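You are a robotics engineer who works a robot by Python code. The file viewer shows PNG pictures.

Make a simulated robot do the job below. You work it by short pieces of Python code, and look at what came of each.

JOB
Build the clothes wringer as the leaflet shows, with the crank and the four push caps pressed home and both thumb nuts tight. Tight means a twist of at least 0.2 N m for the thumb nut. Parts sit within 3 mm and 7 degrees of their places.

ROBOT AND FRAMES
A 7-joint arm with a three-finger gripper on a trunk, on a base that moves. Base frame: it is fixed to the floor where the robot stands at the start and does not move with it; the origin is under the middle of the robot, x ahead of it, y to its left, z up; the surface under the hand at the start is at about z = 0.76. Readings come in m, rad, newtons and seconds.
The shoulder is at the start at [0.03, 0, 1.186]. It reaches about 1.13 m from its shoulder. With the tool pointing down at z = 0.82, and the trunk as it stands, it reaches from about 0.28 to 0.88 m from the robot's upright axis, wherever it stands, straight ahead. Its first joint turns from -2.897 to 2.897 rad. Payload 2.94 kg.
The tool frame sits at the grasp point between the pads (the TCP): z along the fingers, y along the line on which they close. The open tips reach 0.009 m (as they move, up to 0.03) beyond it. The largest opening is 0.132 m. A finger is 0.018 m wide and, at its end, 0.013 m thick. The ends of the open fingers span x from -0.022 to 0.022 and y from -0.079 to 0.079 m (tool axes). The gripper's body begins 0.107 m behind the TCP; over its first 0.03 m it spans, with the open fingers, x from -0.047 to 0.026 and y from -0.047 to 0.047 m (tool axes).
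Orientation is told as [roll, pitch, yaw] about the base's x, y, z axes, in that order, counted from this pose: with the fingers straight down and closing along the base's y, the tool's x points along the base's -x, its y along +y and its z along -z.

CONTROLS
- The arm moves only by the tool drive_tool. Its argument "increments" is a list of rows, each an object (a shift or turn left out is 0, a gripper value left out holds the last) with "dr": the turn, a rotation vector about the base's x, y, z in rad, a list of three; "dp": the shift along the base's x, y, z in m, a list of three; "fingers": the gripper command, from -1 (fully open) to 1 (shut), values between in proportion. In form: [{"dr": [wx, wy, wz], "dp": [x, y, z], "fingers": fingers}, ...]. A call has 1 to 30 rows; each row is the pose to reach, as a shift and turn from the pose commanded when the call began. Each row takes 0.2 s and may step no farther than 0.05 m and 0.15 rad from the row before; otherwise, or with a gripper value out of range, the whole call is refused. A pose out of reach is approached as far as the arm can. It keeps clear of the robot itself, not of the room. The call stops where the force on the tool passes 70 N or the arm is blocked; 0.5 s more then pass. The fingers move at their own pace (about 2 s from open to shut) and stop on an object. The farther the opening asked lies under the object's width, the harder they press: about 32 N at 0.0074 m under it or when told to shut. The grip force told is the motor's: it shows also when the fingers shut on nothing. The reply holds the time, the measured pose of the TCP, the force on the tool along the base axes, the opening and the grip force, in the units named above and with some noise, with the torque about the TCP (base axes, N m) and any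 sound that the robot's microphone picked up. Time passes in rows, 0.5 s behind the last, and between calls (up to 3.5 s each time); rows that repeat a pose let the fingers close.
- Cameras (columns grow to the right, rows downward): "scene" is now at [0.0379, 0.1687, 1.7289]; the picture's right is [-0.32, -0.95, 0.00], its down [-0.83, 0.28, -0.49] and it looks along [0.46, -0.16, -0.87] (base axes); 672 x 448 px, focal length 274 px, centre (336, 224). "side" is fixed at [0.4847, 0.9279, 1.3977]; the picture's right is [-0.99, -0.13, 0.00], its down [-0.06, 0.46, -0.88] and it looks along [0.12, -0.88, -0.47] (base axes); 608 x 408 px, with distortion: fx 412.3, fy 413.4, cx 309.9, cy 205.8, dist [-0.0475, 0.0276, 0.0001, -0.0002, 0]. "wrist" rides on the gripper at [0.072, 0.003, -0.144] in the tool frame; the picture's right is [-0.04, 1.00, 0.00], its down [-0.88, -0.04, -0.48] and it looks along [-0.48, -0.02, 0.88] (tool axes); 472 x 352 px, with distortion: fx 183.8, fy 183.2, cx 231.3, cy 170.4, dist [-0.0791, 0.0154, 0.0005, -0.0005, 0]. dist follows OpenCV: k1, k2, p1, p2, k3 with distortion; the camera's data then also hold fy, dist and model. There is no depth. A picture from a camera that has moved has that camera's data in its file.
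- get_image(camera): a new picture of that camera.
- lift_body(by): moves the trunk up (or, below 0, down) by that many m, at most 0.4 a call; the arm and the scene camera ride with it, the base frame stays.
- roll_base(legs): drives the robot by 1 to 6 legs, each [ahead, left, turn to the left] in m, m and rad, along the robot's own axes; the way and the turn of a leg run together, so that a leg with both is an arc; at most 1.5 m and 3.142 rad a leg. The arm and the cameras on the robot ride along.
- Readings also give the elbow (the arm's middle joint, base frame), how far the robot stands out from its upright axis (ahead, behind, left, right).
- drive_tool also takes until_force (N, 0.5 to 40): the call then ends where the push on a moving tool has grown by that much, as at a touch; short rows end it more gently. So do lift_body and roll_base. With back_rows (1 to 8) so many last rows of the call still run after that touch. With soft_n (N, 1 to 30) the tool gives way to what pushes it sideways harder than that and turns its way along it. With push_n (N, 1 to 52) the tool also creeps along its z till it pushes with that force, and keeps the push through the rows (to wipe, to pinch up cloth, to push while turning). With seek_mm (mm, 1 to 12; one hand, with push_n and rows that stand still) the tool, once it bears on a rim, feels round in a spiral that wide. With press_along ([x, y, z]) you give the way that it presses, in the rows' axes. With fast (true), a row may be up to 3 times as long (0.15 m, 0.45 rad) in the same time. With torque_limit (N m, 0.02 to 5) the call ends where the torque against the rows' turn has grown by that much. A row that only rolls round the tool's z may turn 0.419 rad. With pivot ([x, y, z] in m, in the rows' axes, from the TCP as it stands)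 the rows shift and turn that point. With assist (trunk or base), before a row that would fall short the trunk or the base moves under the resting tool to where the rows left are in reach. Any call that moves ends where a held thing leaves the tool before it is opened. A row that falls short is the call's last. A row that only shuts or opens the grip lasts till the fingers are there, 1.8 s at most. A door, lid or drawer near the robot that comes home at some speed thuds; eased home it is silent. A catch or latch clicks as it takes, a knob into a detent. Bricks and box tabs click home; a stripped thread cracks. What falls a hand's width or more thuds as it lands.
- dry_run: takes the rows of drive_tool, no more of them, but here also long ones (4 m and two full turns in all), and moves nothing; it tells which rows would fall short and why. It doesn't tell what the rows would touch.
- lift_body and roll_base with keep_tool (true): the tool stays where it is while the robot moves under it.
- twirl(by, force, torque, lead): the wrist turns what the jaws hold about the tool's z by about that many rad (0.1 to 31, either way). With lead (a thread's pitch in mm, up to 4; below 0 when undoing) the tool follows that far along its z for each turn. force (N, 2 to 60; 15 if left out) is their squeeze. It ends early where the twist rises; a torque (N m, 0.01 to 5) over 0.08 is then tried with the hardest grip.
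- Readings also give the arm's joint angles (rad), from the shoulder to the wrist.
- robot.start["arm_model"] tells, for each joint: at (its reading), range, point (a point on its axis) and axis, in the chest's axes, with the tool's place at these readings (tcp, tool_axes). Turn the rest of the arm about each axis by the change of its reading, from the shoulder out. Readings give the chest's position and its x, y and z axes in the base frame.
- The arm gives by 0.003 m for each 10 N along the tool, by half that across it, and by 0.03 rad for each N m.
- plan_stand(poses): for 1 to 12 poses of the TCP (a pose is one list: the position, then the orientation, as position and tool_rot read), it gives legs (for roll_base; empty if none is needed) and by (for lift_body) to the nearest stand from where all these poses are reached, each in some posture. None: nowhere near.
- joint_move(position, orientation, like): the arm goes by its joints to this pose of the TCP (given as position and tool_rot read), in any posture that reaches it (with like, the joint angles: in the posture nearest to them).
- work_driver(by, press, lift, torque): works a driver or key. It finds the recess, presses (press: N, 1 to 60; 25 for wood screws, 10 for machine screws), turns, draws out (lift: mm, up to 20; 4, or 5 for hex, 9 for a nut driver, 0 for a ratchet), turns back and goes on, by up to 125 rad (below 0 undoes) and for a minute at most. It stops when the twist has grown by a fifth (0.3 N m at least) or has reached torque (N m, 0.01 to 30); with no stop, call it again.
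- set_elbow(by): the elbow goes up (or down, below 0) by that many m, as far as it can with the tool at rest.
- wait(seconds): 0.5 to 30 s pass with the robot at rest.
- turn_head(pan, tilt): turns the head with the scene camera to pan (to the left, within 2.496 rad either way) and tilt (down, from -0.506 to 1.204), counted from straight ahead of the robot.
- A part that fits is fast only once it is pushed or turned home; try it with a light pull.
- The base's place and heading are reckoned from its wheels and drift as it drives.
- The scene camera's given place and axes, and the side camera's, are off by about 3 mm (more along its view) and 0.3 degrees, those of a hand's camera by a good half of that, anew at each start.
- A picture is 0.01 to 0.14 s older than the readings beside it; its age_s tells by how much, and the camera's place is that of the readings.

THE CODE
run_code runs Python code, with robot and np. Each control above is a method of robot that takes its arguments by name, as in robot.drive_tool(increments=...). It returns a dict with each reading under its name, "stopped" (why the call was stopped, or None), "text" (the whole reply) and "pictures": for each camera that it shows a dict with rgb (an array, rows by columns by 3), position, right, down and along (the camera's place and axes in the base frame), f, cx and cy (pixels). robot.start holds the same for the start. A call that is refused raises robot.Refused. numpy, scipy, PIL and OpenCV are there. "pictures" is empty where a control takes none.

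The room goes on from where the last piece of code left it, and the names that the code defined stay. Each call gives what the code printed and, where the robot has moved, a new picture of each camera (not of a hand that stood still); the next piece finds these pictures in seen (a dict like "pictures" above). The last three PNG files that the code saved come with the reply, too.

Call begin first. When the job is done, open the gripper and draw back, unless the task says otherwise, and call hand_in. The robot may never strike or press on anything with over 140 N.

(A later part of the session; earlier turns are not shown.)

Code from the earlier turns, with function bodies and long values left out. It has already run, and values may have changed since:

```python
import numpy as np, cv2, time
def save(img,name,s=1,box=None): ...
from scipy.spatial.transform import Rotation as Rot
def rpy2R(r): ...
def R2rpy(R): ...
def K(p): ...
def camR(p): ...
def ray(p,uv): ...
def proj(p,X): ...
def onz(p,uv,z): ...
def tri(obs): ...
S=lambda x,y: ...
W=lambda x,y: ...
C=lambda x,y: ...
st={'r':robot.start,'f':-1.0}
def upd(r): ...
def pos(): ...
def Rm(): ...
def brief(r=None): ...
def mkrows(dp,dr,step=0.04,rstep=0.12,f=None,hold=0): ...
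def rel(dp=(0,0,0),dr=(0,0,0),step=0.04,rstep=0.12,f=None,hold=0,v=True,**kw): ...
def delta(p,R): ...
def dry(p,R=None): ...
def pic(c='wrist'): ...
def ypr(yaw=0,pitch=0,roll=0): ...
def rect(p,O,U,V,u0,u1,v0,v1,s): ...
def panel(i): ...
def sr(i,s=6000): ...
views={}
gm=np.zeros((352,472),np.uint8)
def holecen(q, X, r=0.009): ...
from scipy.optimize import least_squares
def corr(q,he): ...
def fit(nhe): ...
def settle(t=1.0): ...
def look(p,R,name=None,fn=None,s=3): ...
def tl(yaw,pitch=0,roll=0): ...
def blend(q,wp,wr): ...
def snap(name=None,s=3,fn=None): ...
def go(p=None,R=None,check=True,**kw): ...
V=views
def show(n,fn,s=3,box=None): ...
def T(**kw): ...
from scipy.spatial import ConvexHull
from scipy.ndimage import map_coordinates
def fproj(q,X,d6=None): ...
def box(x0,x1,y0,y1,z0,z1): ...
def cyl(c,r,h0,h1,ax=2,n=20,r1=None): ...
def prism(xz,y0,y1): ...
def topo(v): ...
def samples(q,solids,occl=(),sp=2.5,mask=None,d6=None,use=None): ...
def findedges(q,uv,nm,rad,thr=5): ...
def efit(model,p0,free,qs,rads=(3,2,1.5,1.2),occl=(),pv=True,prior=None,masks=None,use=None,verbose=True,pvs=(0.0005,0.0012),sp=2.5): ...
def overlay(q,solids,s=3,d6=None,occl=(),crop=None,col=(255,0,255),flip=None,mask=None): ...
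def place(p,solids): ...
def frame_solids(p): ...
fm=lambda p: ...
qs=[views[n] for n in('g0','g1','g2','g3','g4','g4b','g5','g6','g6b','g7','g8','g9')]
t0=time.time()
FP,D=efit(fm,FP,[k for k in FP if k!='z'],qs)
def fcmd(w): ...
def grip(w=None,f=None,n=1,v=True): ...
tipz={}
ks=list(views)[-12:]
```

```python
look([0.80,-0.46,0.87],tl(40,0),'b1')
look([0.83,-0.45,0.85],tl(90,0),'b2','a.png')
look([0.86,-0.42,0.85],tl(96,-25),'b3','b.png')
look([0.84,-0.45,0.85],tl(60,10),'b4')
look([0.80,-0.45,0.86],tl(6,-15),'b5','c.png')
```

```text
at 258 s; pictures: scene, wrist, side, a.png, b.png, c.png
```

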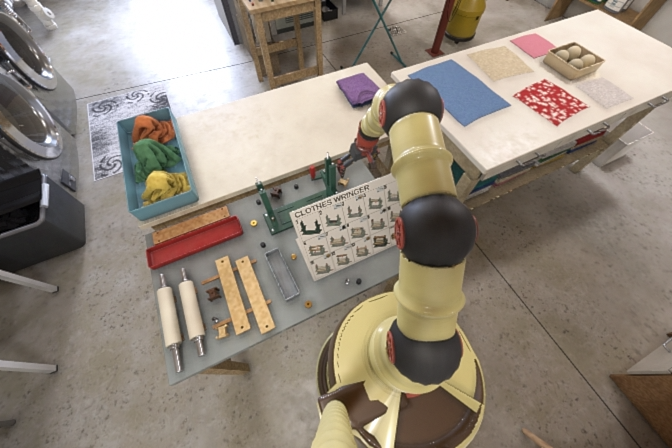

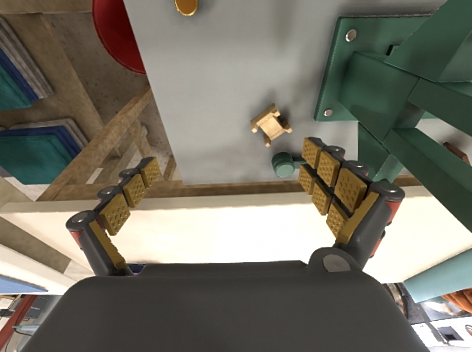

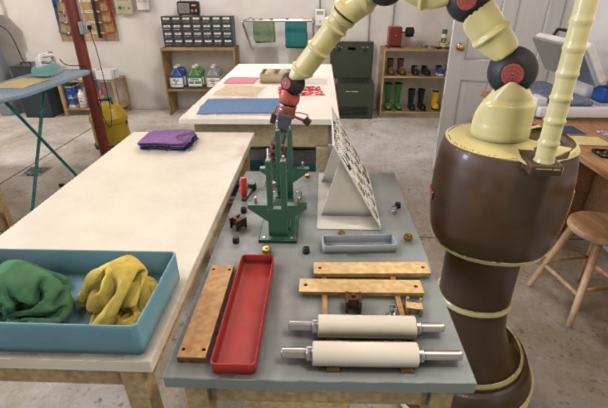

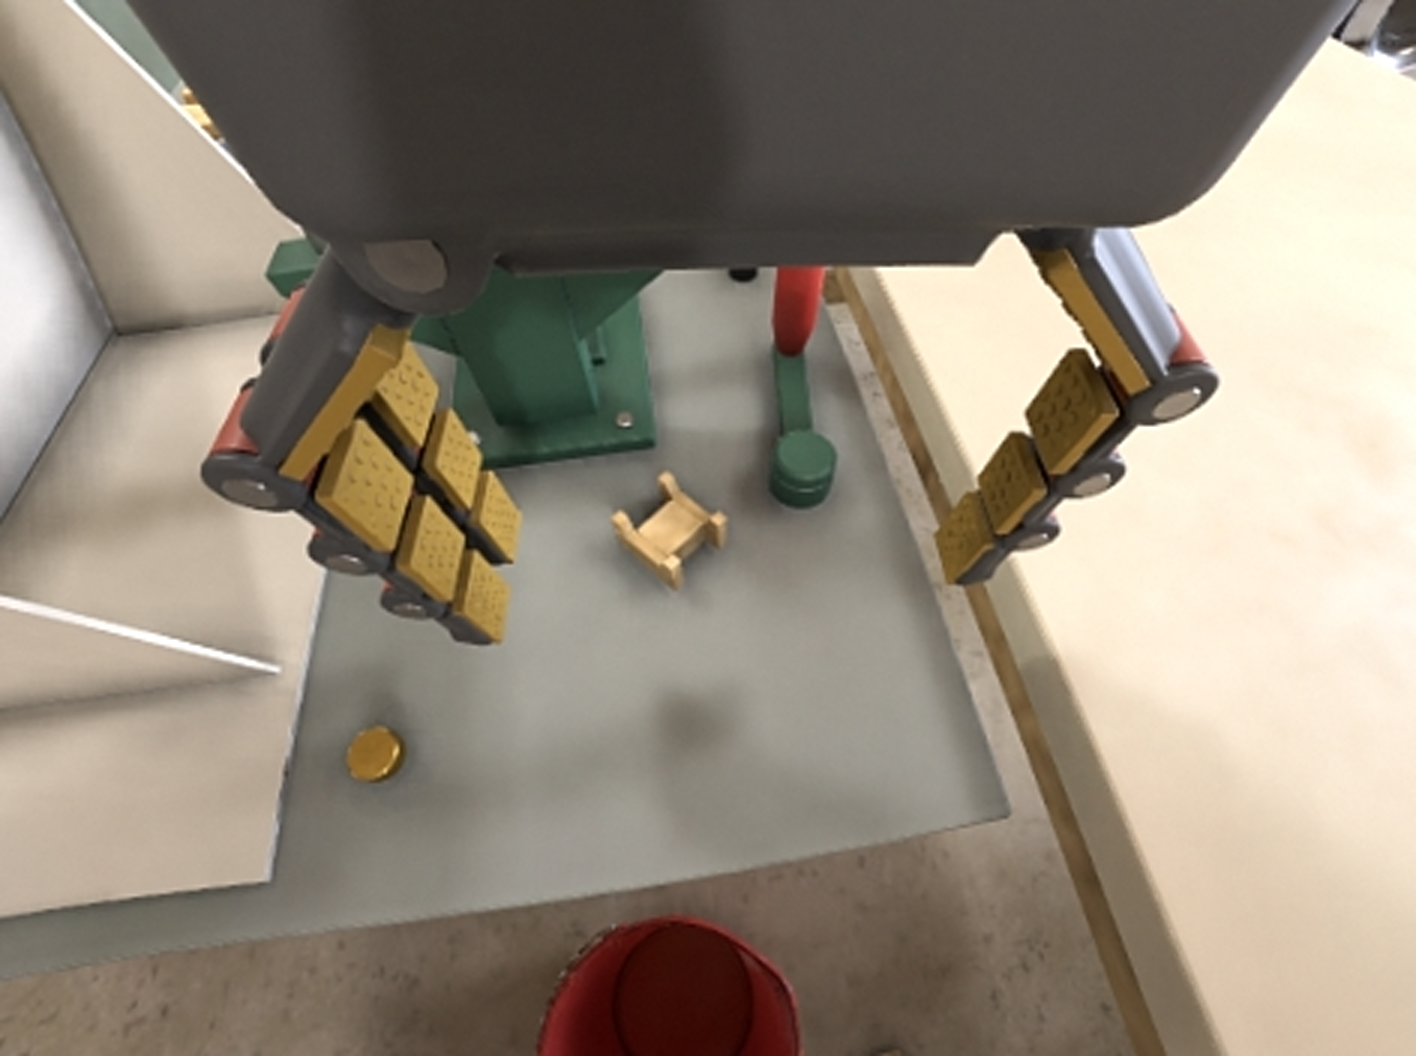

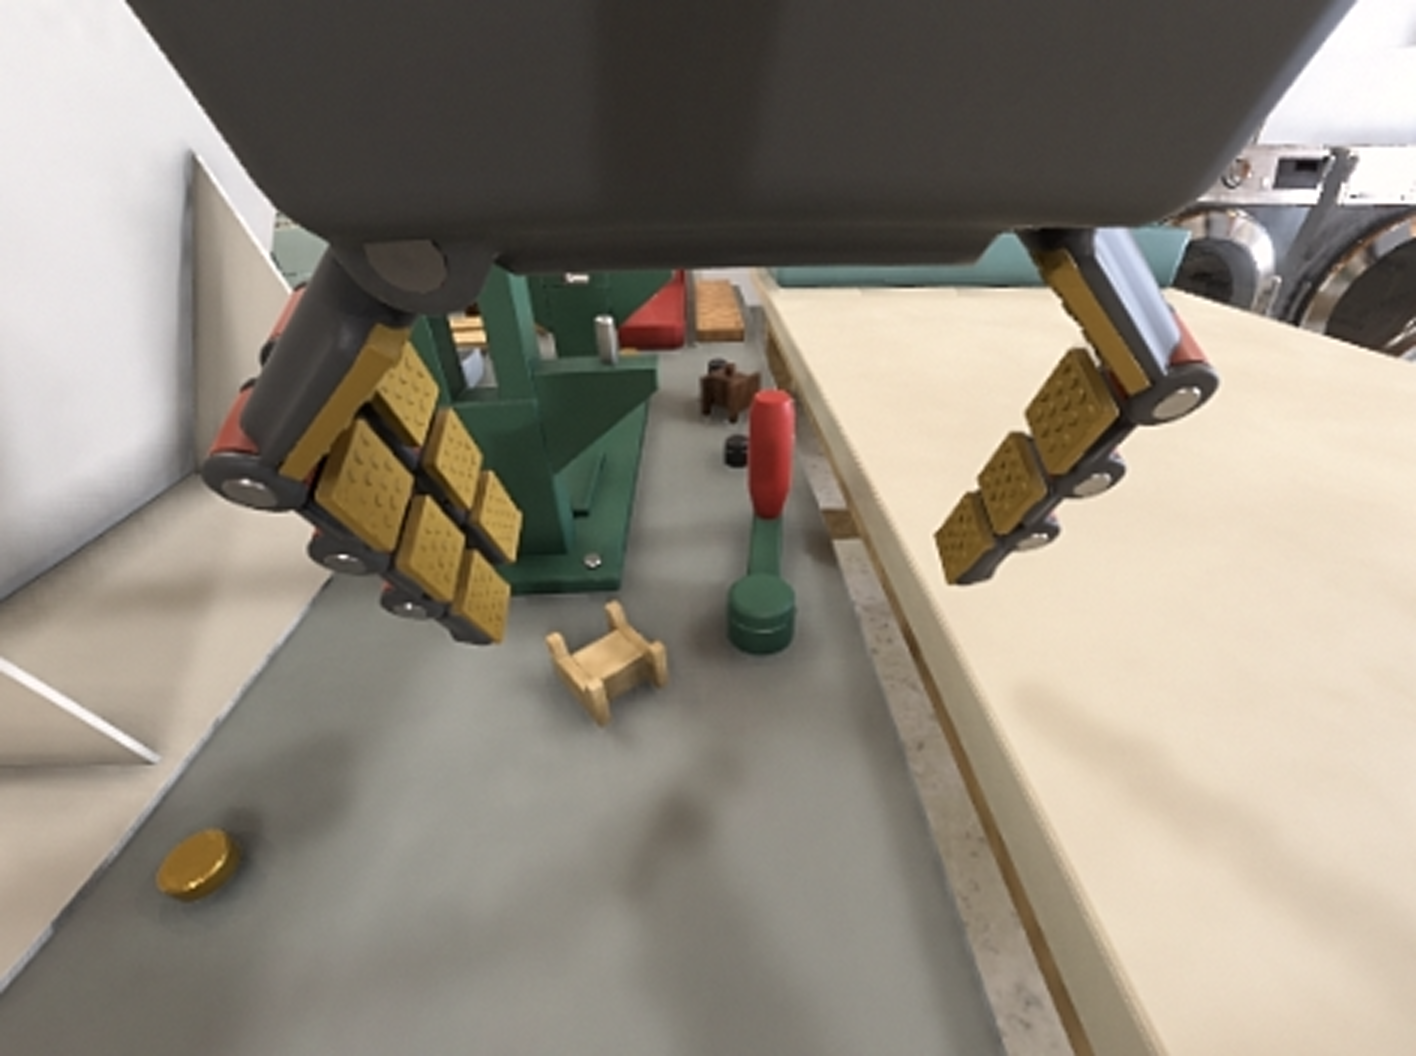

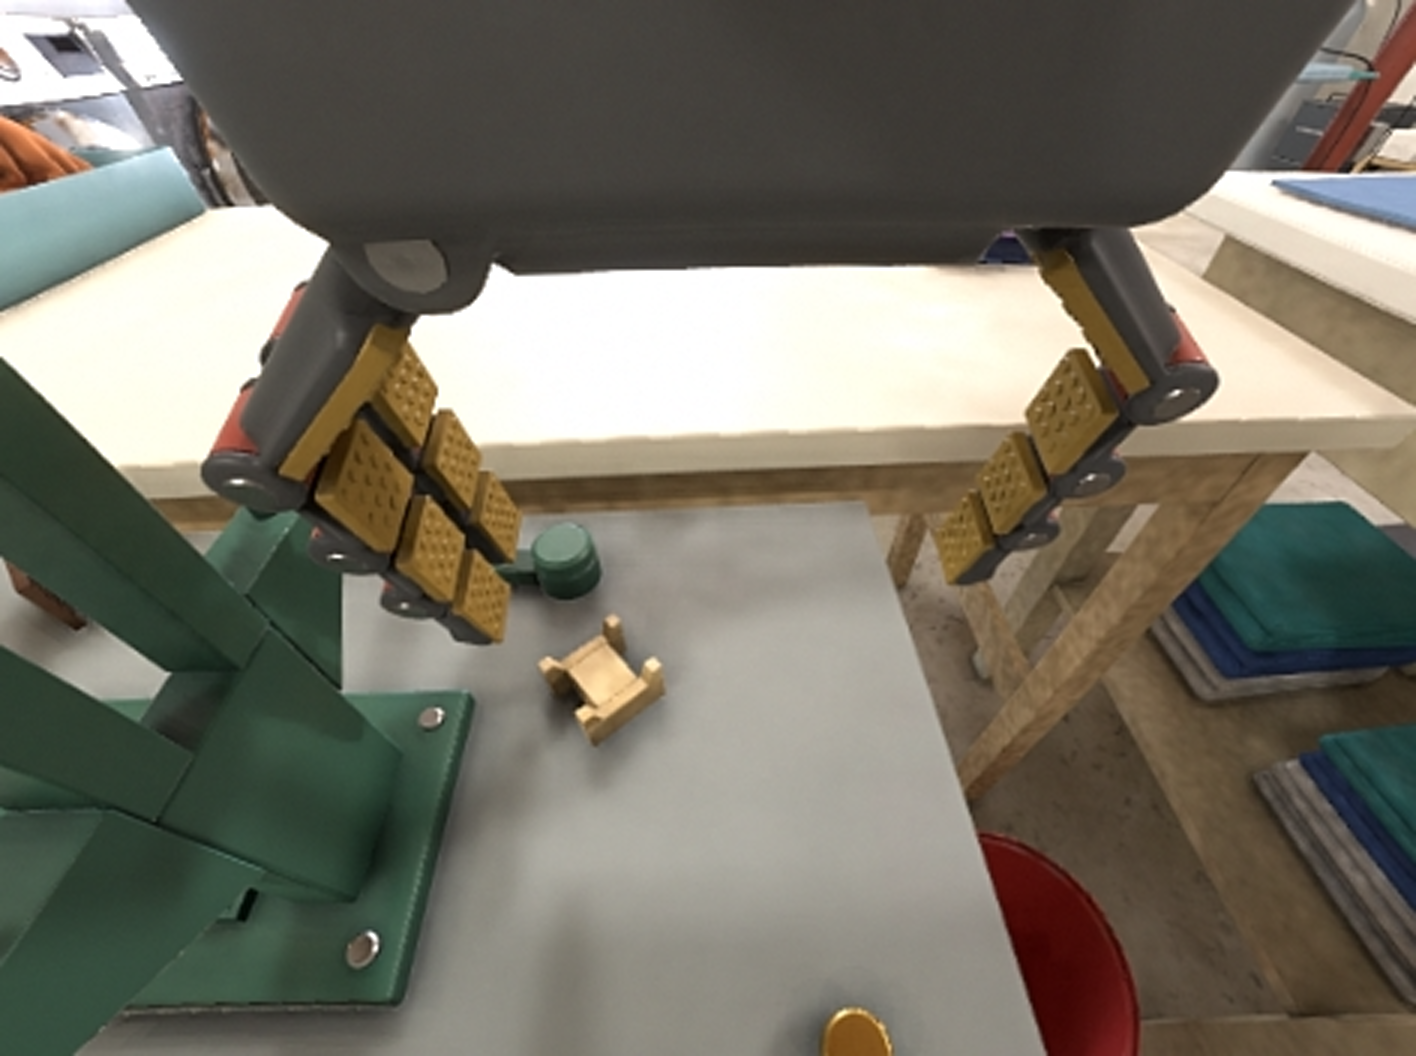

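```python
for d in (dict(b2=(667,478),b3=(614,607)),dict(b2=(719,517),b3=(657,647),b5=(612,621)),dict(b2=(674,564),b3=(595,686),b5=(653,663)),dict(b2=(620,516),b3=(554,637),b5=(583,714))): print(T(**d))
def tan_solids(p):
    so=[box(-p['cw'],p['cw'],-p['fi'],p['fi'],0,p['h'])]
    for s in(1,-1):
        y0,y1=sorted((s*p['fi'],s*p['fo']))
        so.append(box(-p['fw'],p['fw'],y0,y1,0,p['h']))
        for m in(1,-1): so.append(prism([(m*p['hi'],p['h']),(m*p['fw'],p['h']),(m*p['fw'],p['H']),(m*(p['hi']+p['hc']),p['H']),(m*p['hi'],p['H']-0.004)],y0,y1))
    return so
tm=lambda p:place(p,tan_solids(p))
def crops(qs,solids,c,r=30,s=8,D=None,both=True,ncol=4,occl=()):
    A=[overlay(q,solids,s,None if D is None else D[i],occl,crop=(c,r)) for i,q in enumerate(qs)]
    if both:
        B=[]
        for i,q in enumerate(qs):
            B.append(overlay(q,[box(10,11,10,11,10,11)+0],s,None if D is None else D[i],crop=(c,r)))
        return np.vstack([np.hstack(B),np.hstack(A)])
    while len(A)%ncol and len(A)>ncol: A.append(A[0]*0)
    return np.vstack([np.hstack(A[i:i+ncol]) for i in range(0,len(A),ncol)])
```

```text
(array([ 0.8063, -0.3732,  0.7824]), [array([-0.1,  0.1]), array([ 0.1, -0.1])])
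(array([ 0.8292, -0.3956,  0.7819]), [array([ 0.1, -0.3]), array([ 0.1, -0.1]), array([0.3, 0.3])])
(array([ 0.8089, -0.4174,  0.782 ]), [array([0.3, 0.3]), array([-0.2, -0.2]), array([-0.2,  0. ])])
(array([ 0.7849, -0.393 ,  0.7822]), [array([ 0.3, -0.1]), array([-0.1, -0.2]), array([0.2, 0.3])])
at 258 s; pictures: none, as the robot has not moved
```

```python
def overlay(q,solids,s=3,d6=None,occl=(),crop=None,col=(255,0,255),flip=None,mask=None):
    flip=(q['rgb'].shape[1]==472) if flip is None else flip
    im=cv2.resize(q['rgb'],None,fx=s,fy=s,interpolation=cv2.INTER_CUBIC)
    if solids:
        I,J,Tt,uv,nm=samples(q,solids,occl,4.0/s,mask,d6)
        for u in ((uv+.5)*s-.5).round().astype(int): im[u[1],u[0]]=col; im[min(u[1]+1,im.shape[0]-1),u[0]]=col
    if crop is not None:
        c=(fproj(q,np.array([crop[0]],float),d6)[0]+.5)*s-.5; h=int(crop[1]*s)
        im=cv2.getRectSubPix(im,(2*h,2*h),(float(round(c[0]))+.5,float(round(c[1]))+.5))
    return im[::-1,::-1].copy() if flip else im
def crops(qs,solids,c,r=25,s=8,D=None,occl=()):
    A=[overlay(q,solids,s,None if D is None else D[i],occl,crop=(c,r)) for i,q in enumerate(qs)]
    B=[overlay(q,[],s,None if D is None else D[i],crop=(c,r)) for i,q in enumerate(qs)]
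    return np.vstack([np.hstack(B),np.hstack(A)])
TP=dict(x=0.8073,y=-0.3948,z=0.76,rz=np.radians(-45),cw=0.0105,fi=0.012,fo=0.018,fw=0.018,h=0.012,H=0.022,hi=0.011,hc=0.002)
qs=[views[n] for n in('b2','b3','b4','b5','b0','b1')]
TP,D=efit(tm,TP,[k for k in TP if k!='z'],qs,rads=(2.5,2,1.5,1.2,1.0),sp=1.5)
save(crops(qs[:4],tm(TP),[TP['x'],TP['y'],0.772],D=D),'a.png')
def crank_solids(p):
    return [cyl((0,0),p['r'],0,p['h']),box(-p['aw'],p['aw'],0,p['L']+p['e'],0,p['ah']),cyl((0,p['L']),p['r0'],p['ah'],p['z1'],r1=p['r1']),cyl((0,p['L']),p['r1'],p['z1'],p['z2']),cyl((0,p['L']),p['r1'],p['z2'],p['z3'],r1=p['r2'])]
cm=lambda p:place(p,crank_solids(p))
CP=dict(x=0.8706,y=-0.3634,z=0.76,rz=-0.045,r=0.016,h=0.022,aw=0.009,L=0.087,e=0.01,ah=0.008,r0=0.008,r1=0.011,r2=0.009,z1=0.025,z2=0.065,z3=0.081)
qs=[views[n] for n in('b2','b3','g4b','g4','b4','b5','b0','b1','g6','g8')]
CP,D=efit(cm,CP,[k for k in CP if k!='z'],qs,rads=(2.5,2,1.5,1.2,1.0),sp=1.5,occl=fm(FP))
save(crops(qs[:4],cm(CP),[0.872,-0.32,0.785],r=50,s=4,D=D),'b.png')
```

```text
x=0.8065(0.3) y=-0.3954(0.3) rz=-0.7847(3.6) cw=0.0102(0.1) fi=0.0117(0.1) fo=0.0174(0.1) fw=0.0188(0.1) h=0.0149(0.4) H=0.0230(0.4) hi=0.0114(0.2) hc=0.0028(0.3) n [228, 241, 236, 260, 222, 225]
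x=0.8711(0.3) y=-0.3634(0.3) rz=-0.0416(2.3) r=0.0154(0.1) h=0.0238(0.4) aw=0.0094(0.1) L=0.0874(0.4) e=0.0105(0.4) ah=0.0019(0.5) r0=0.0050(0.6) r1=0.0113(0.1) r2=0.0090(0.2) z1=0.0241(0.7) z2=0.0628(1.1) z3=0.0828(0.4) n [185, 213, 180, 173, 180, 56, 65, 215, 159, 64]
at 258 s; pictures: a.png, b.png
```

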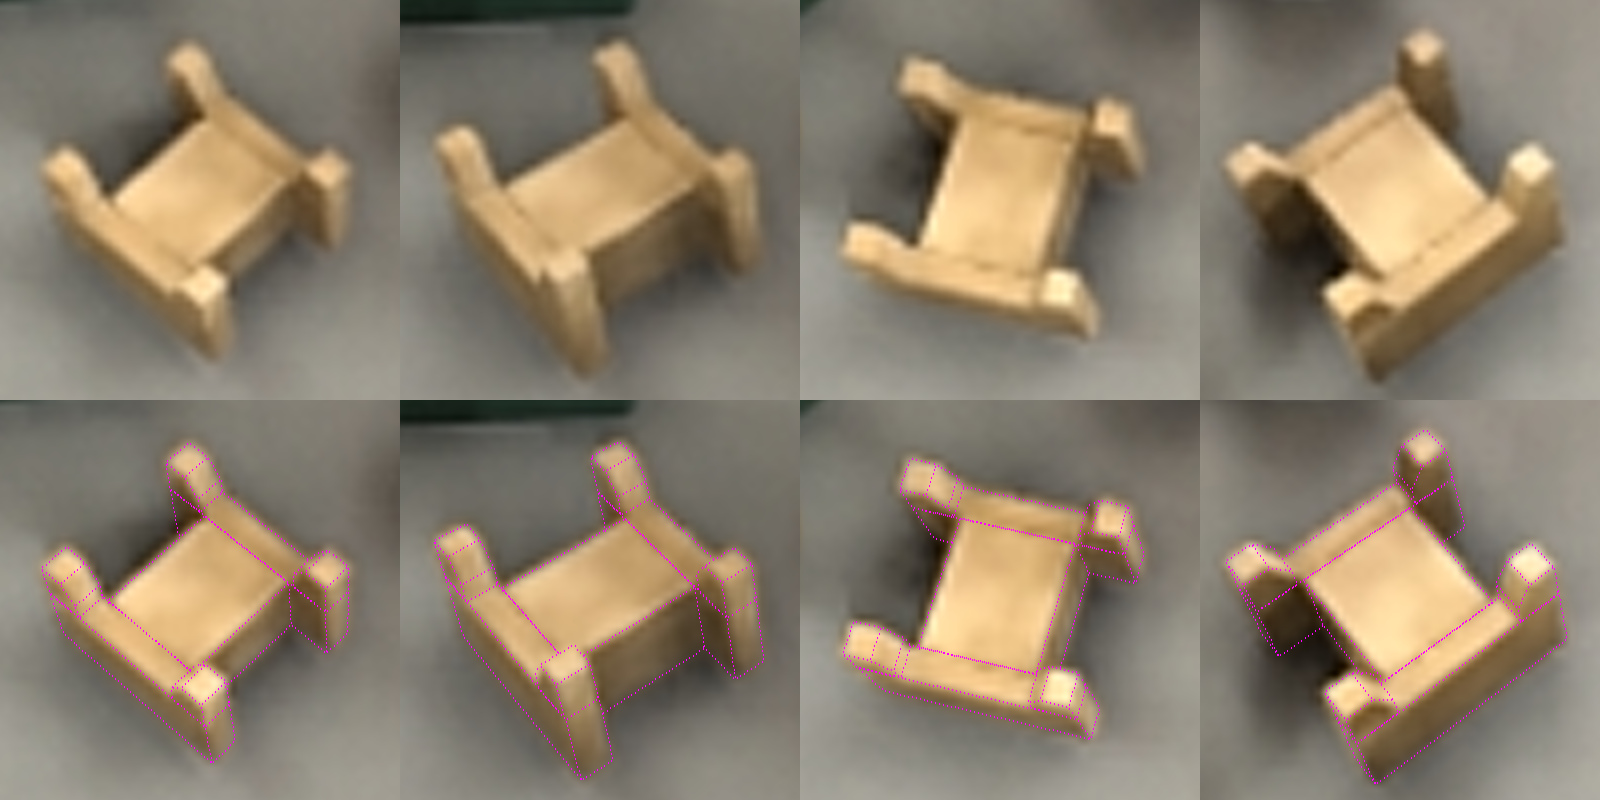

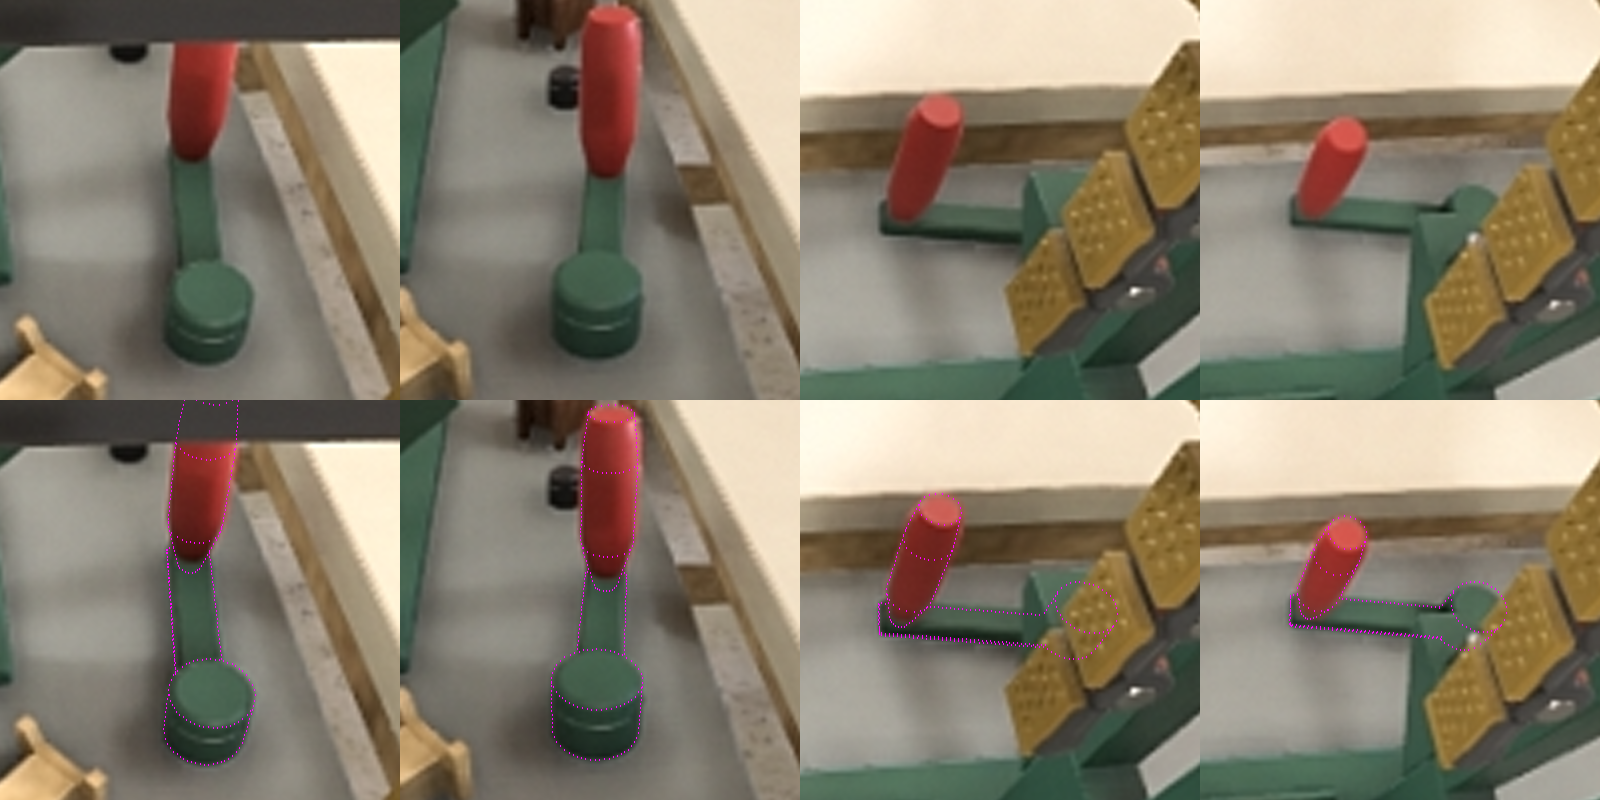

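```python
go([0.78,-0.45,1.10],tl(6,0),v=False)
go([0.52,0.03,1.10],tl(6,0),v=False)
look([0.52,0.0,0.93],tl(6,10),'l1','a.png')
look([0.49,0.02,0.86],tl(6,0),'l2')
look([0.47,0.02,0.87],tl(-60,0),'l3')
look([0.47,0.05,0.86],tl(-84,-10),'l4','b.png')
look([0.45,0.22,0.86],tl(-84,-10),'l5')
look([0.38,0.22,0.85],tl(-30,-10),'l6')
look([0.42,0.24,0.86],tl(6,0),'l7')
look([0.36,0.33,0.85],tl(6,-25),'l8','c.png')
look([0.52,0.30,0.90],tl(6,10),'l9')
look([0.46,0.24,0.86],tl(90,-10),'l10')
print(st['r']['text'])
```

```text
clock: 292.6
position: [0.4621, 0.2398, 0.8602]
tool_rot: [0.0, -0.176, 1.571]
wrist_force: [-0.1, -0.7, 0.1]
mean force: [-0.24, 0.1, 0.14]
wrist_torque: [-0.02, 0.0, 0.0]
gripper_width: 0.132
gripper_force: 0.1
joint angles: [-0.902, 0.52, 0.648, 1.395, 0.255, 0.447, -0.892]
elbow: [0.2978, -0.0165, 1.4517]
trunk travel left (down, up): [-0.271, 0.269]
robot x, y, heading: [0.0612, -0.2784, -0.003]
stands out: [0.49, 0.289, 0.545, 0.27]
chest position: [0.0642, -0.272, 1.207]
chest axes: [[1.0, -0.0009, -0.0036], [0.0009, 1.0, -0.0049], [0.0036, 0.0049, 1.0]]
head pan, tilt: [-0.332, 1.061]
at 293 s; pictures: scene, wrist, side, a.png, b.png, c.png
```

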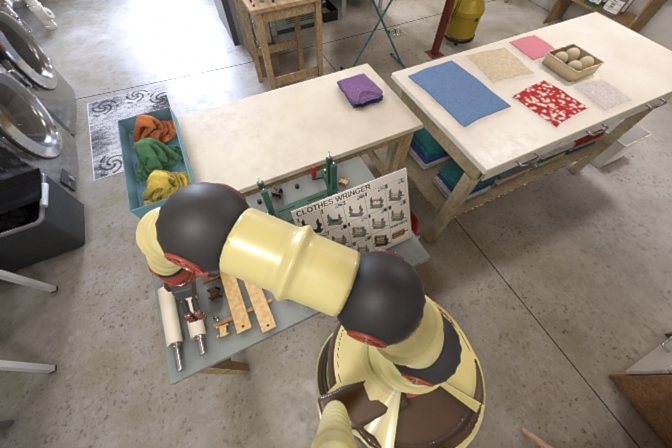

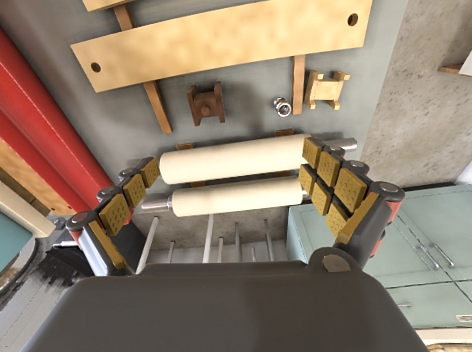

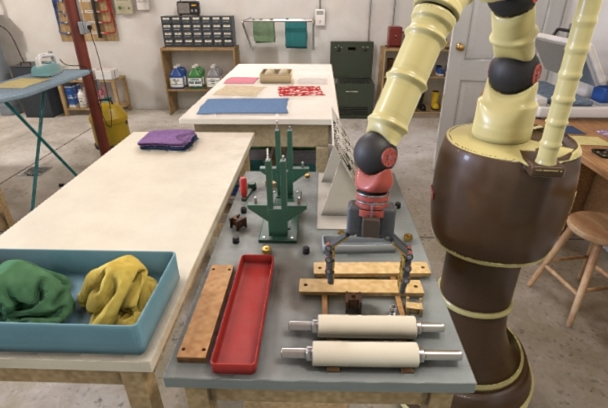

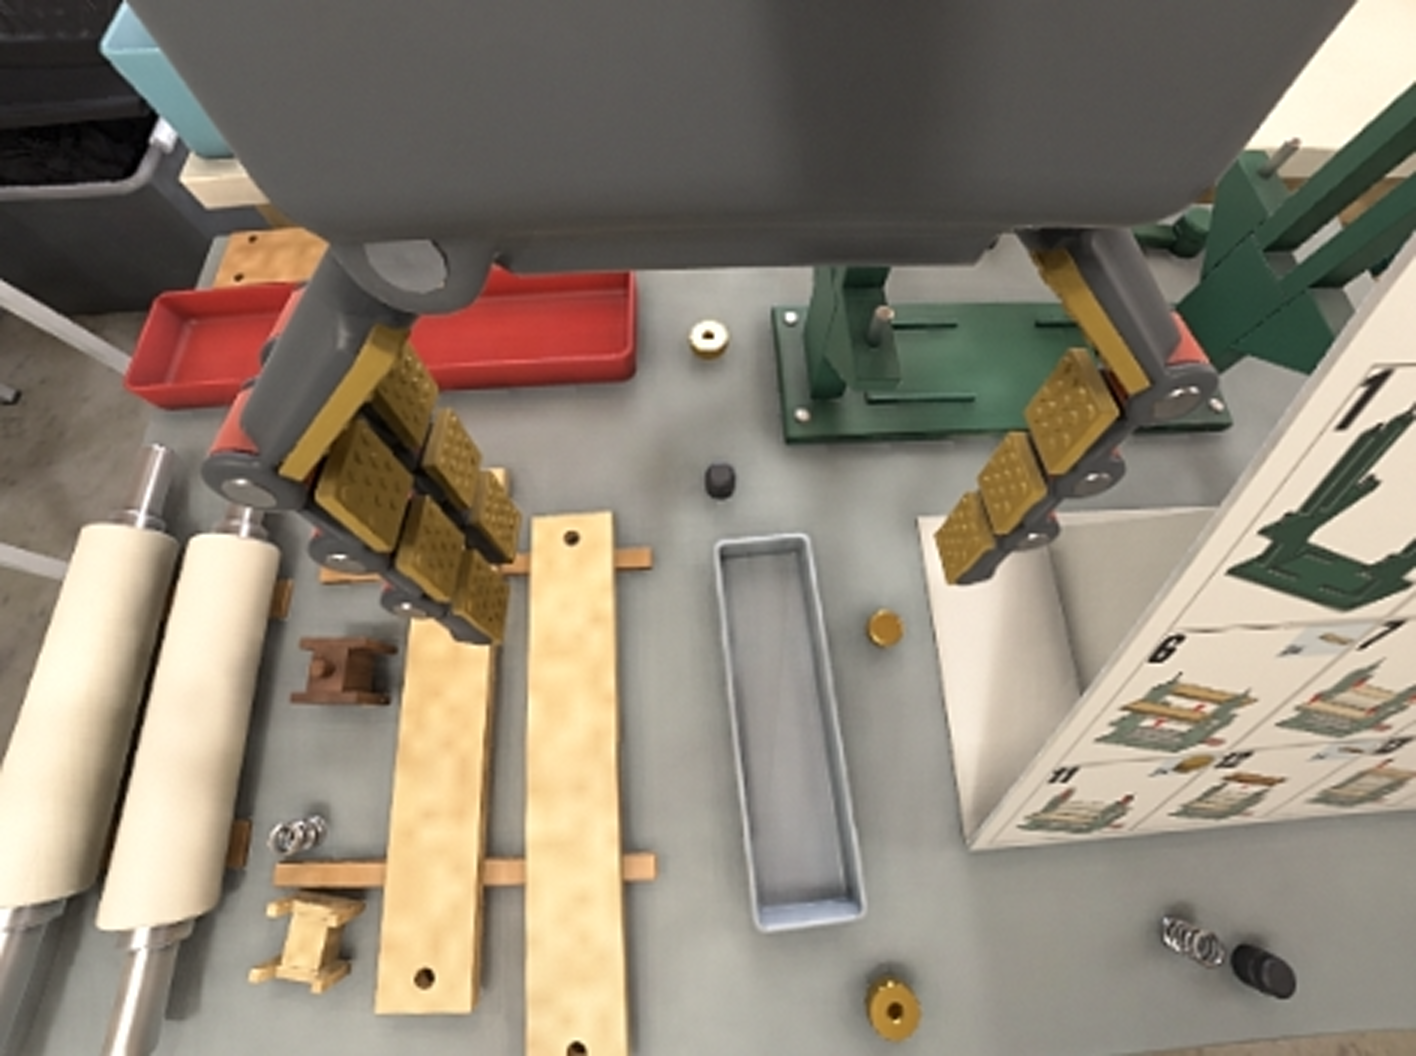

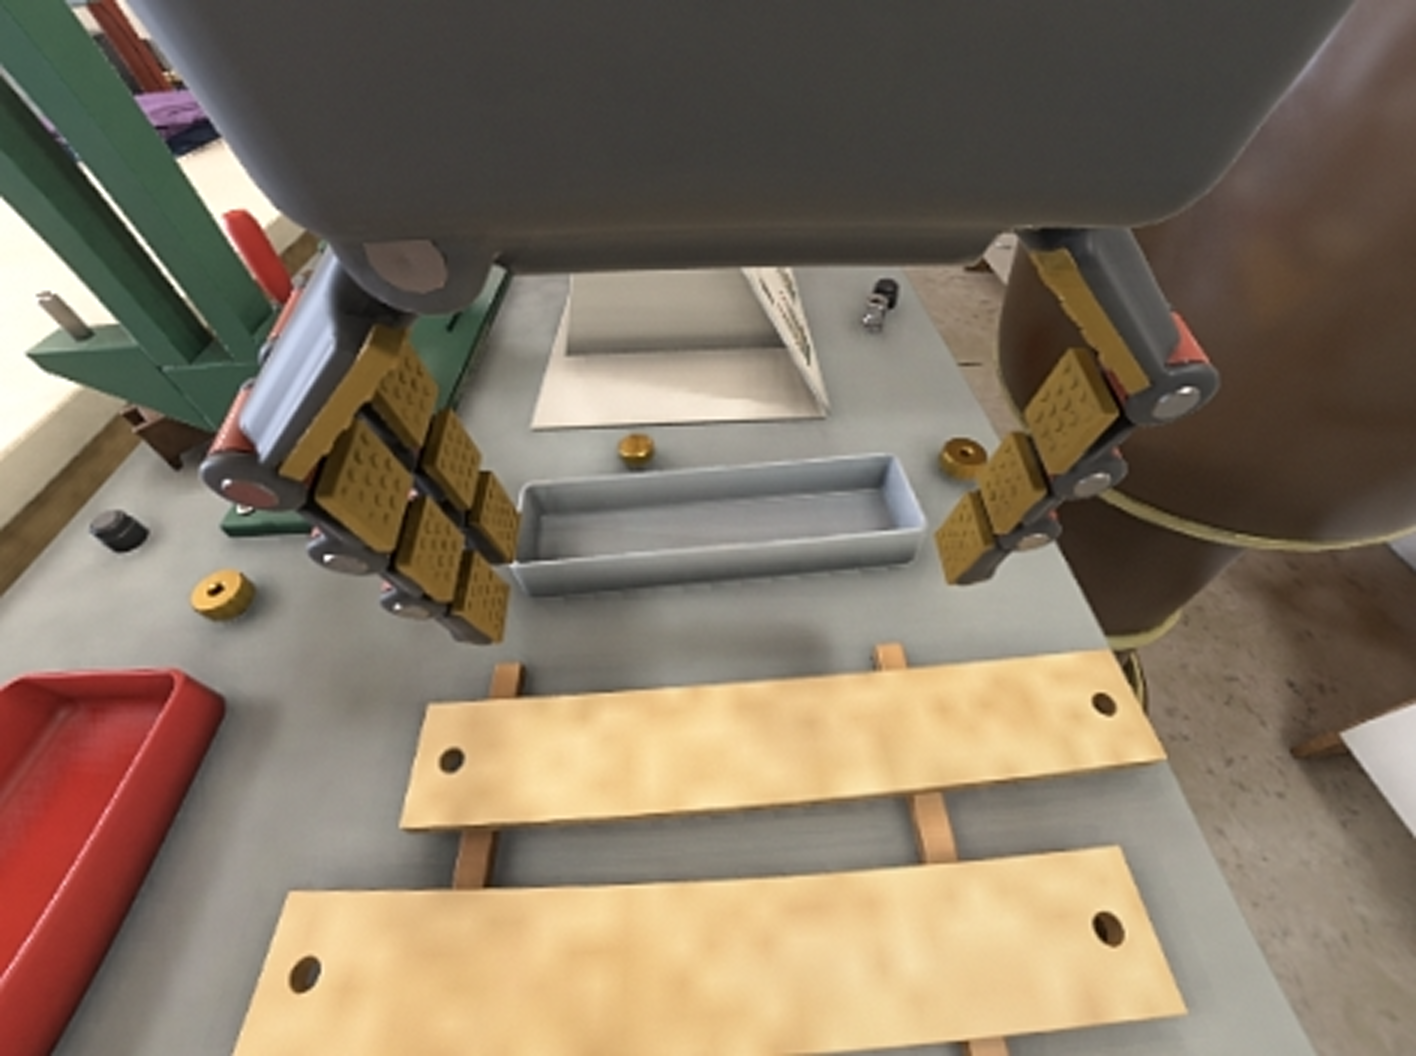

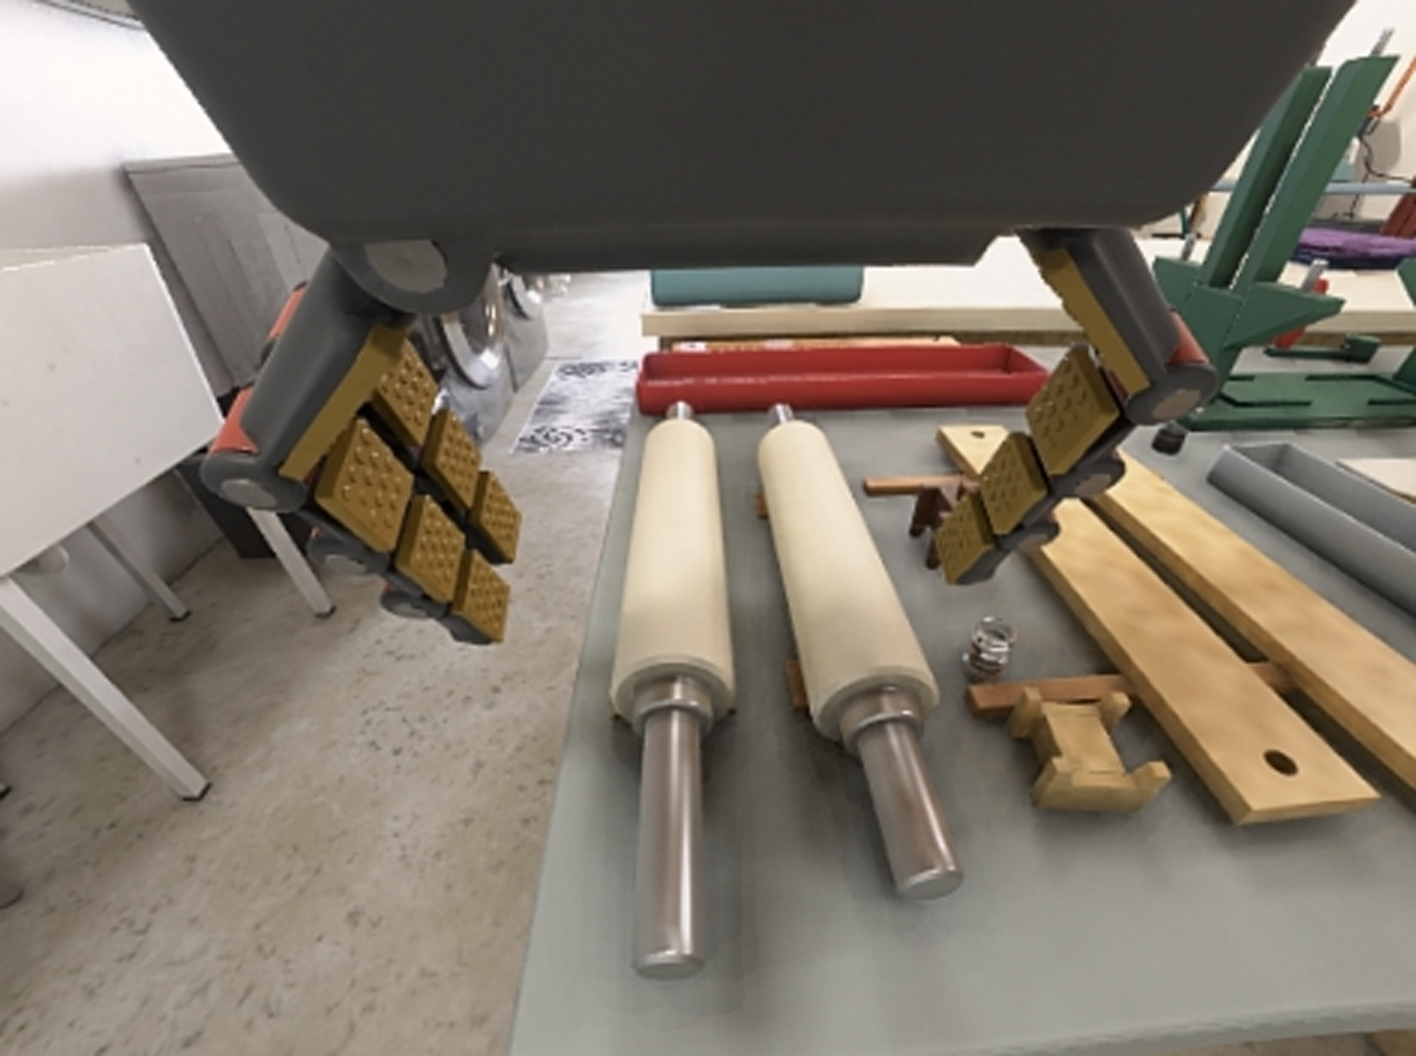

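```python
print(T(l1=(808,535),l4=(523,484)),T(l1=(866,915),l4=(893,453)),T(l1=(758,930),l4=(926,524)))
print(T(l1=(571,538),l4=(451,759)),T(l1=(576,1047),l4=(1104,704)),T(l1=(424,978),l4=(1108,929),l8=(1281,762)),onz(V['l4'],W(304,973),0.778))
print(onz(V['l8'],W(669,963),0.787),onz(V['l8'],W(930,882),0.787),onz(V['l8'],W(673,692),0.787),onz(V['l8'],W(874,702),0.787),onz(V['l1'],W(160,452),0.787))
def roller_solids(p):
    return [cyl((0,0),p['r'],-p['l'],p['l'],ax=1,n=32),cyl((0,0),p['rc'],-p['lc'],p['lc'],ax=1),cyl((0,0),p['rs'],-p['l2'],p['l1'],ax=1)]
rm=lambda p:place(p,roller_solids(p))
show('l9','a.png');show('l5','b.png')
```

```text
(array([ 0.5813, -0.0459,  0.7878]), [array([0.1, 0.4]), array([-0.5, -0. ])]) (array([ 0.3887, -0.0776,  0.7883]), [array([-0. ,  0.2]), array([-0.2,  0. ])]) (array([ 0.3805, -0.0259,  0.7908]), [array([-0. ,  0.2]), array([-0.2,  0. ])])
(array([0.5731, 0.092 , 0.7803]), [array([0.1, 0.3]), array([-0.5,  0.1])]) (array([0.3193, 0.0566, 0.7796]), [array([ 0.2, -0.6]), array([0.6, 0. ])]) (array([0.3416, 0.1347, 0.7779]), [array([-0.3,  0.2]), array([-0.4, -0.4]), array([-0.2,  0. ])]) [0.6005 0.1633 0.778 ]
[0.2743 0.3393 0.787 ] [0.2969 0.2706 0.787 ] [0.3583 0.3492 0.787 ] [0.3573 0.2773 0.787 ] [0.6123 0.3737 0.787 ]
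at 293 s; pictures: a.png, b.png
```

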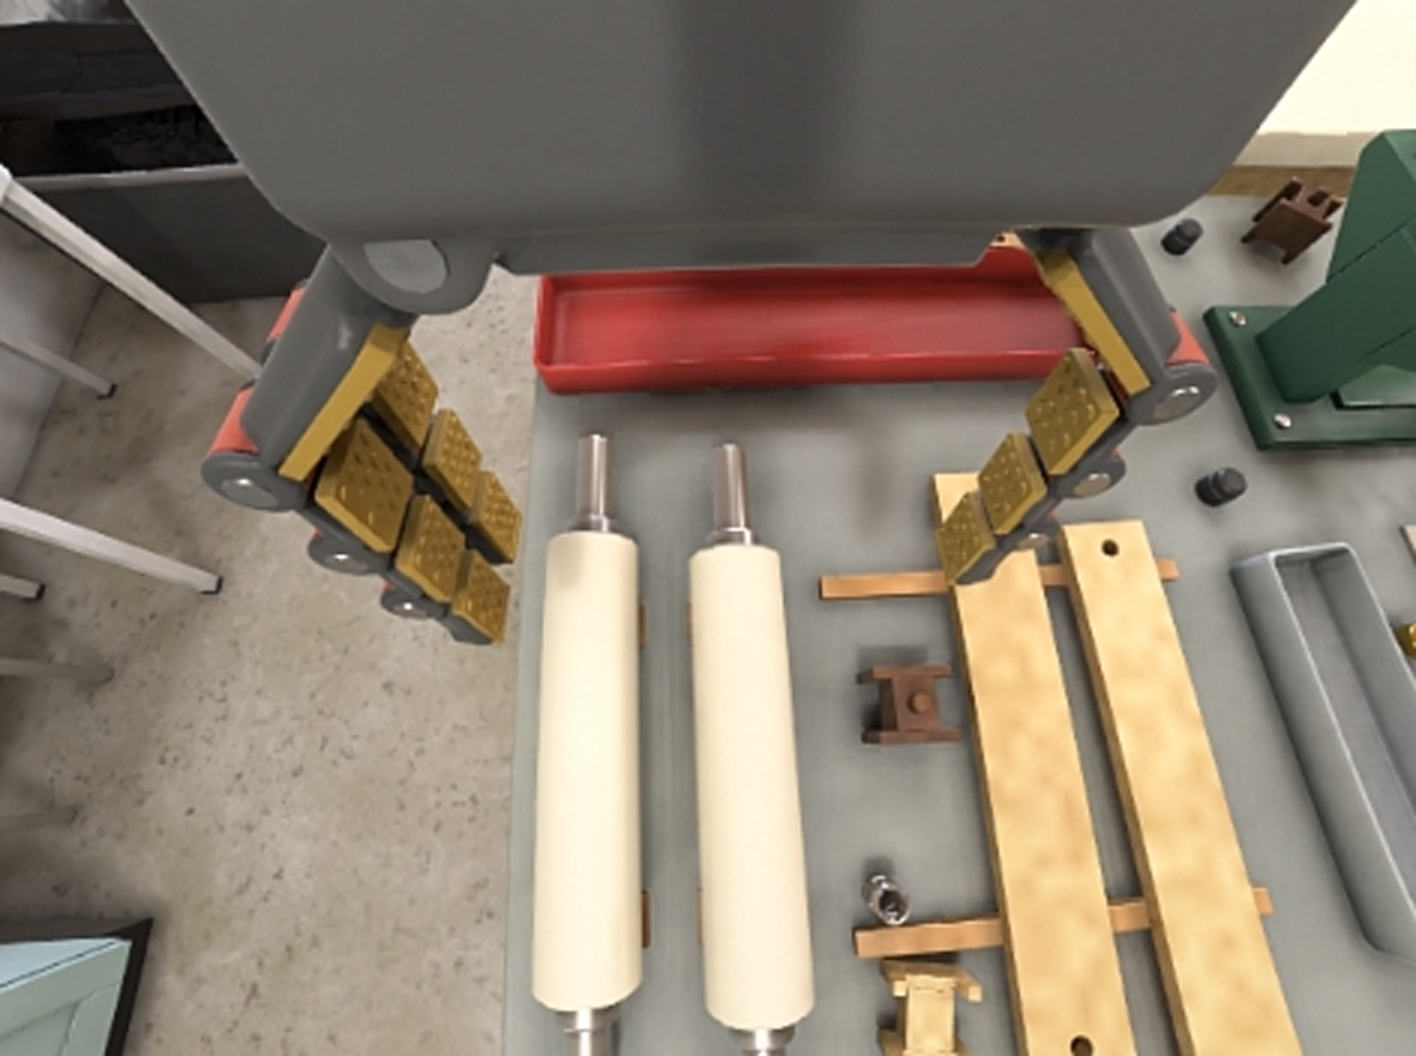

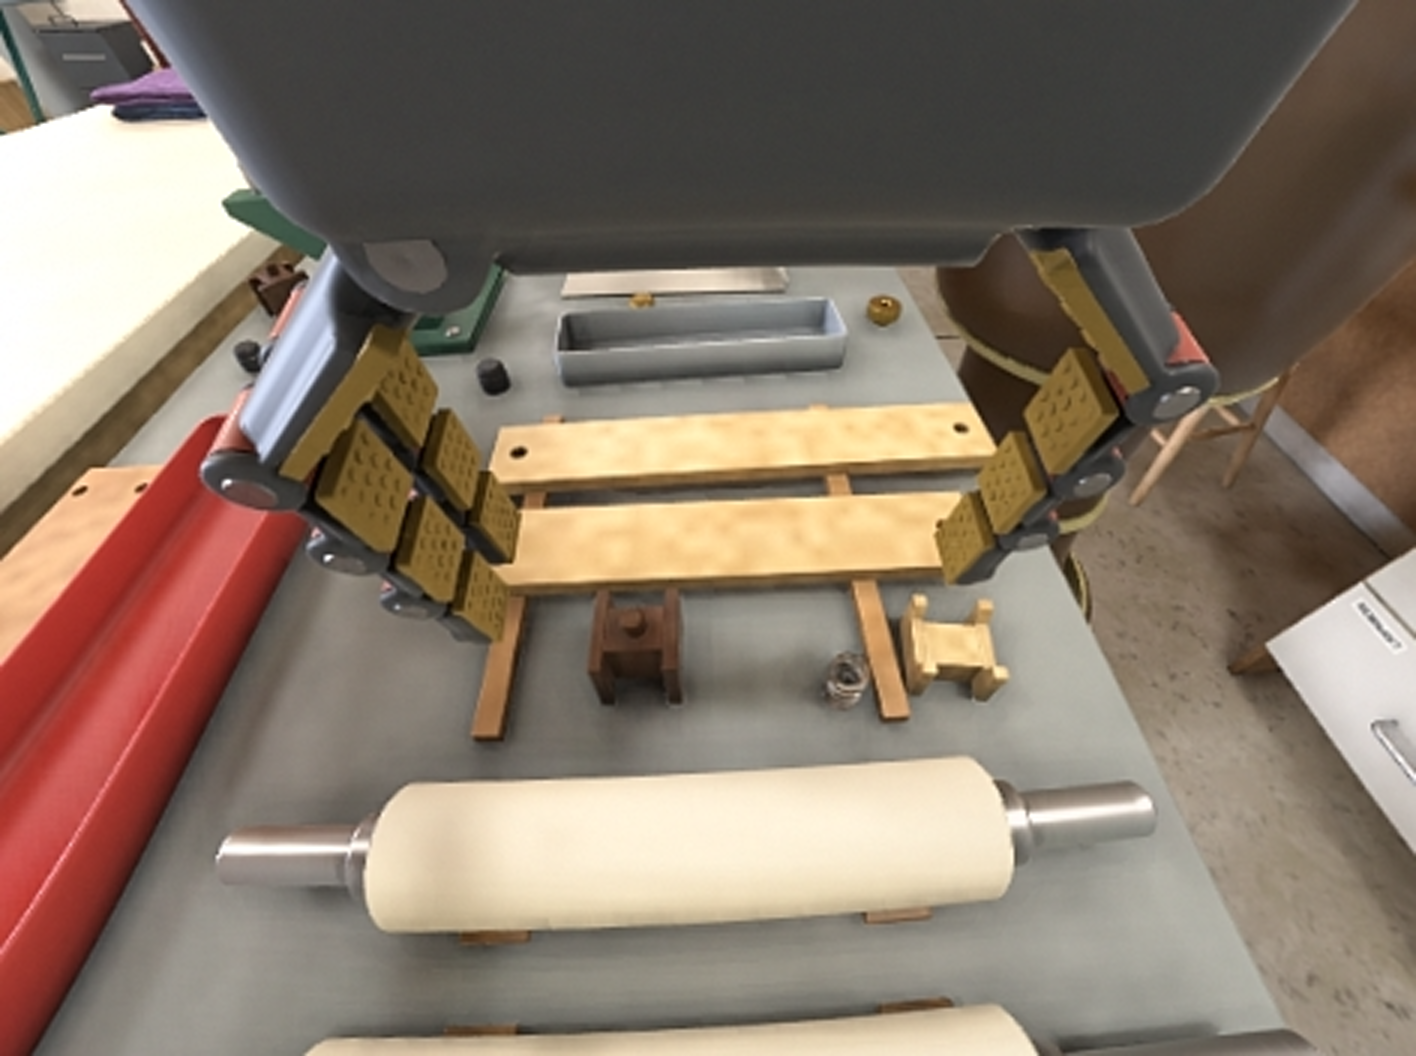

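```python
L=[views['l%d'%i] for i in range(1,11)]
def seg(a,b):
    a=np.array(a);b=np.array(b);d=b-a; return (a+b)/2,np.arctan2(-d[0],d[1]),np.linalg.norm(d)
for a,b in ((onz(V['l9'],W(590,1000),0.784),onz(V['l9'],W(592,543),0.784)),(onz(V['l9'],W(760,1020),0.784),onz(V['l9'],W(735,557),0.784))): print(seg(a,b))
print(onz(V['l5'],W(222,858),0.784),onz(V['l5'],W(1150,806),0.784))
RU=dict(x=0.4555,y=0.2885,z=0.784,rz=np.radians(-83.5),r=0.022,l=0.10,rc=0.0135,lc=0.11,rs=0.009,l1=0.158,l2=0.158)
RL=dict(x=0.4585,y=0.358,z=0.784,rz=np.radians(-84),r=0.022,l=0.10,rc=0.0135,lc=0.11,rs=0.009,l1=0.158,l2=0.186)
qs=[views[n] for n in('l5','l6','l7','l8','l9','l10','l1')]
RU,D1=efit(rm,RU,list(RU),qs,rads=(5,4,3,2,1.5,1.2),occl=rm(RL))
RL,D2=efit(rm,RL,list(RL),qs,rads=(5,4,3,2,1.5,1.2),occl=rm(RU))
save(np.vstack([np.hstack([overlay(qs[i],rm(RU)+rm(RL),2,D1[i])[200:] for i in ii]) for ii in((0,2),(3,4))]),'a.png')
def tray_solids(p):
    w,l,h,t=p['w'],p['l'],p['h'],p['t'];c=0.003
    return [box(-w,-w+t,-l+c,l-c,0,h),box(w-t,w,-l+c,l-c,0,h),box(-w+c,w-c,-l,-l+t,0,h),box(-w+c,w-c,l-t,l,0,h)]
ym=lambda p:place(p,tray_solids(p))
YP=dict(x=0.481,y=-0.036,z=0.76,rz=np.radians(-80.6),w=0.027,l=0.099,h=0.029,t=0.0025)
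qs=[views[n] for n in('l1','l2','l3','l4','l5','l9')]
YP,D=efit(ym,YP,[k for k in YP if k!='z'],qs)
save(np.vstack([np.hstack([overlay(qs[i],ym(YP),2,D[i])[200:] for i in ii]) for ii in((0,1),(2,3))]),'b.png')
```

```text
(array([0.4542, 0.36  , 0.784 ]), np.float64(-1.4536265380362852), np.float64(0.20461030180548279))
(array([0.4516, 0.2869, 0.784 ]), np.float64(-1.463512364630047), np.float64(0.20400862938807945))
[0.6181 0.3064 0.784 ] [0.2938 0.2683 0.784 ]
x=0.4545(0.3) y=0.2871(0.2) z=0.7822(0.5) rz=-1.4579(0.8) r=0.0230(0.1) l=0.0992(0.2) rc=0.0141(0.2) lc=0.1102(0.3) rs=0.0095(0.1) l1=0.1599(0.5) l2=0.1578(0.3) n [276, 133, 235, 189, 204, 134, 169]
x=0.4563(0.3) y=0.3611(0.3) z=0.7817(0.5) rz=-1.4572(0.8) r=0.0231(0.1) l=0.0996(0.2) rc=0.0140(0.2) lc=0.1101(0.3) rs=0.0096(0.1) l1=0.1597(0.6) l2=0.1834(0.5) n [100, 165, 172, 193, 206, 148, 168]
x=0.4797(0.3) y=-0.0362(0.3) rz=-1.4064(1.0) w=0.0263(0.1) l=0.0977(0.1) h=0.0285(0.2) t=0.0000(0.1) n [380, 499, 389, 374, 283, 301]
at 293 s; pictures: a.png, b.png
```

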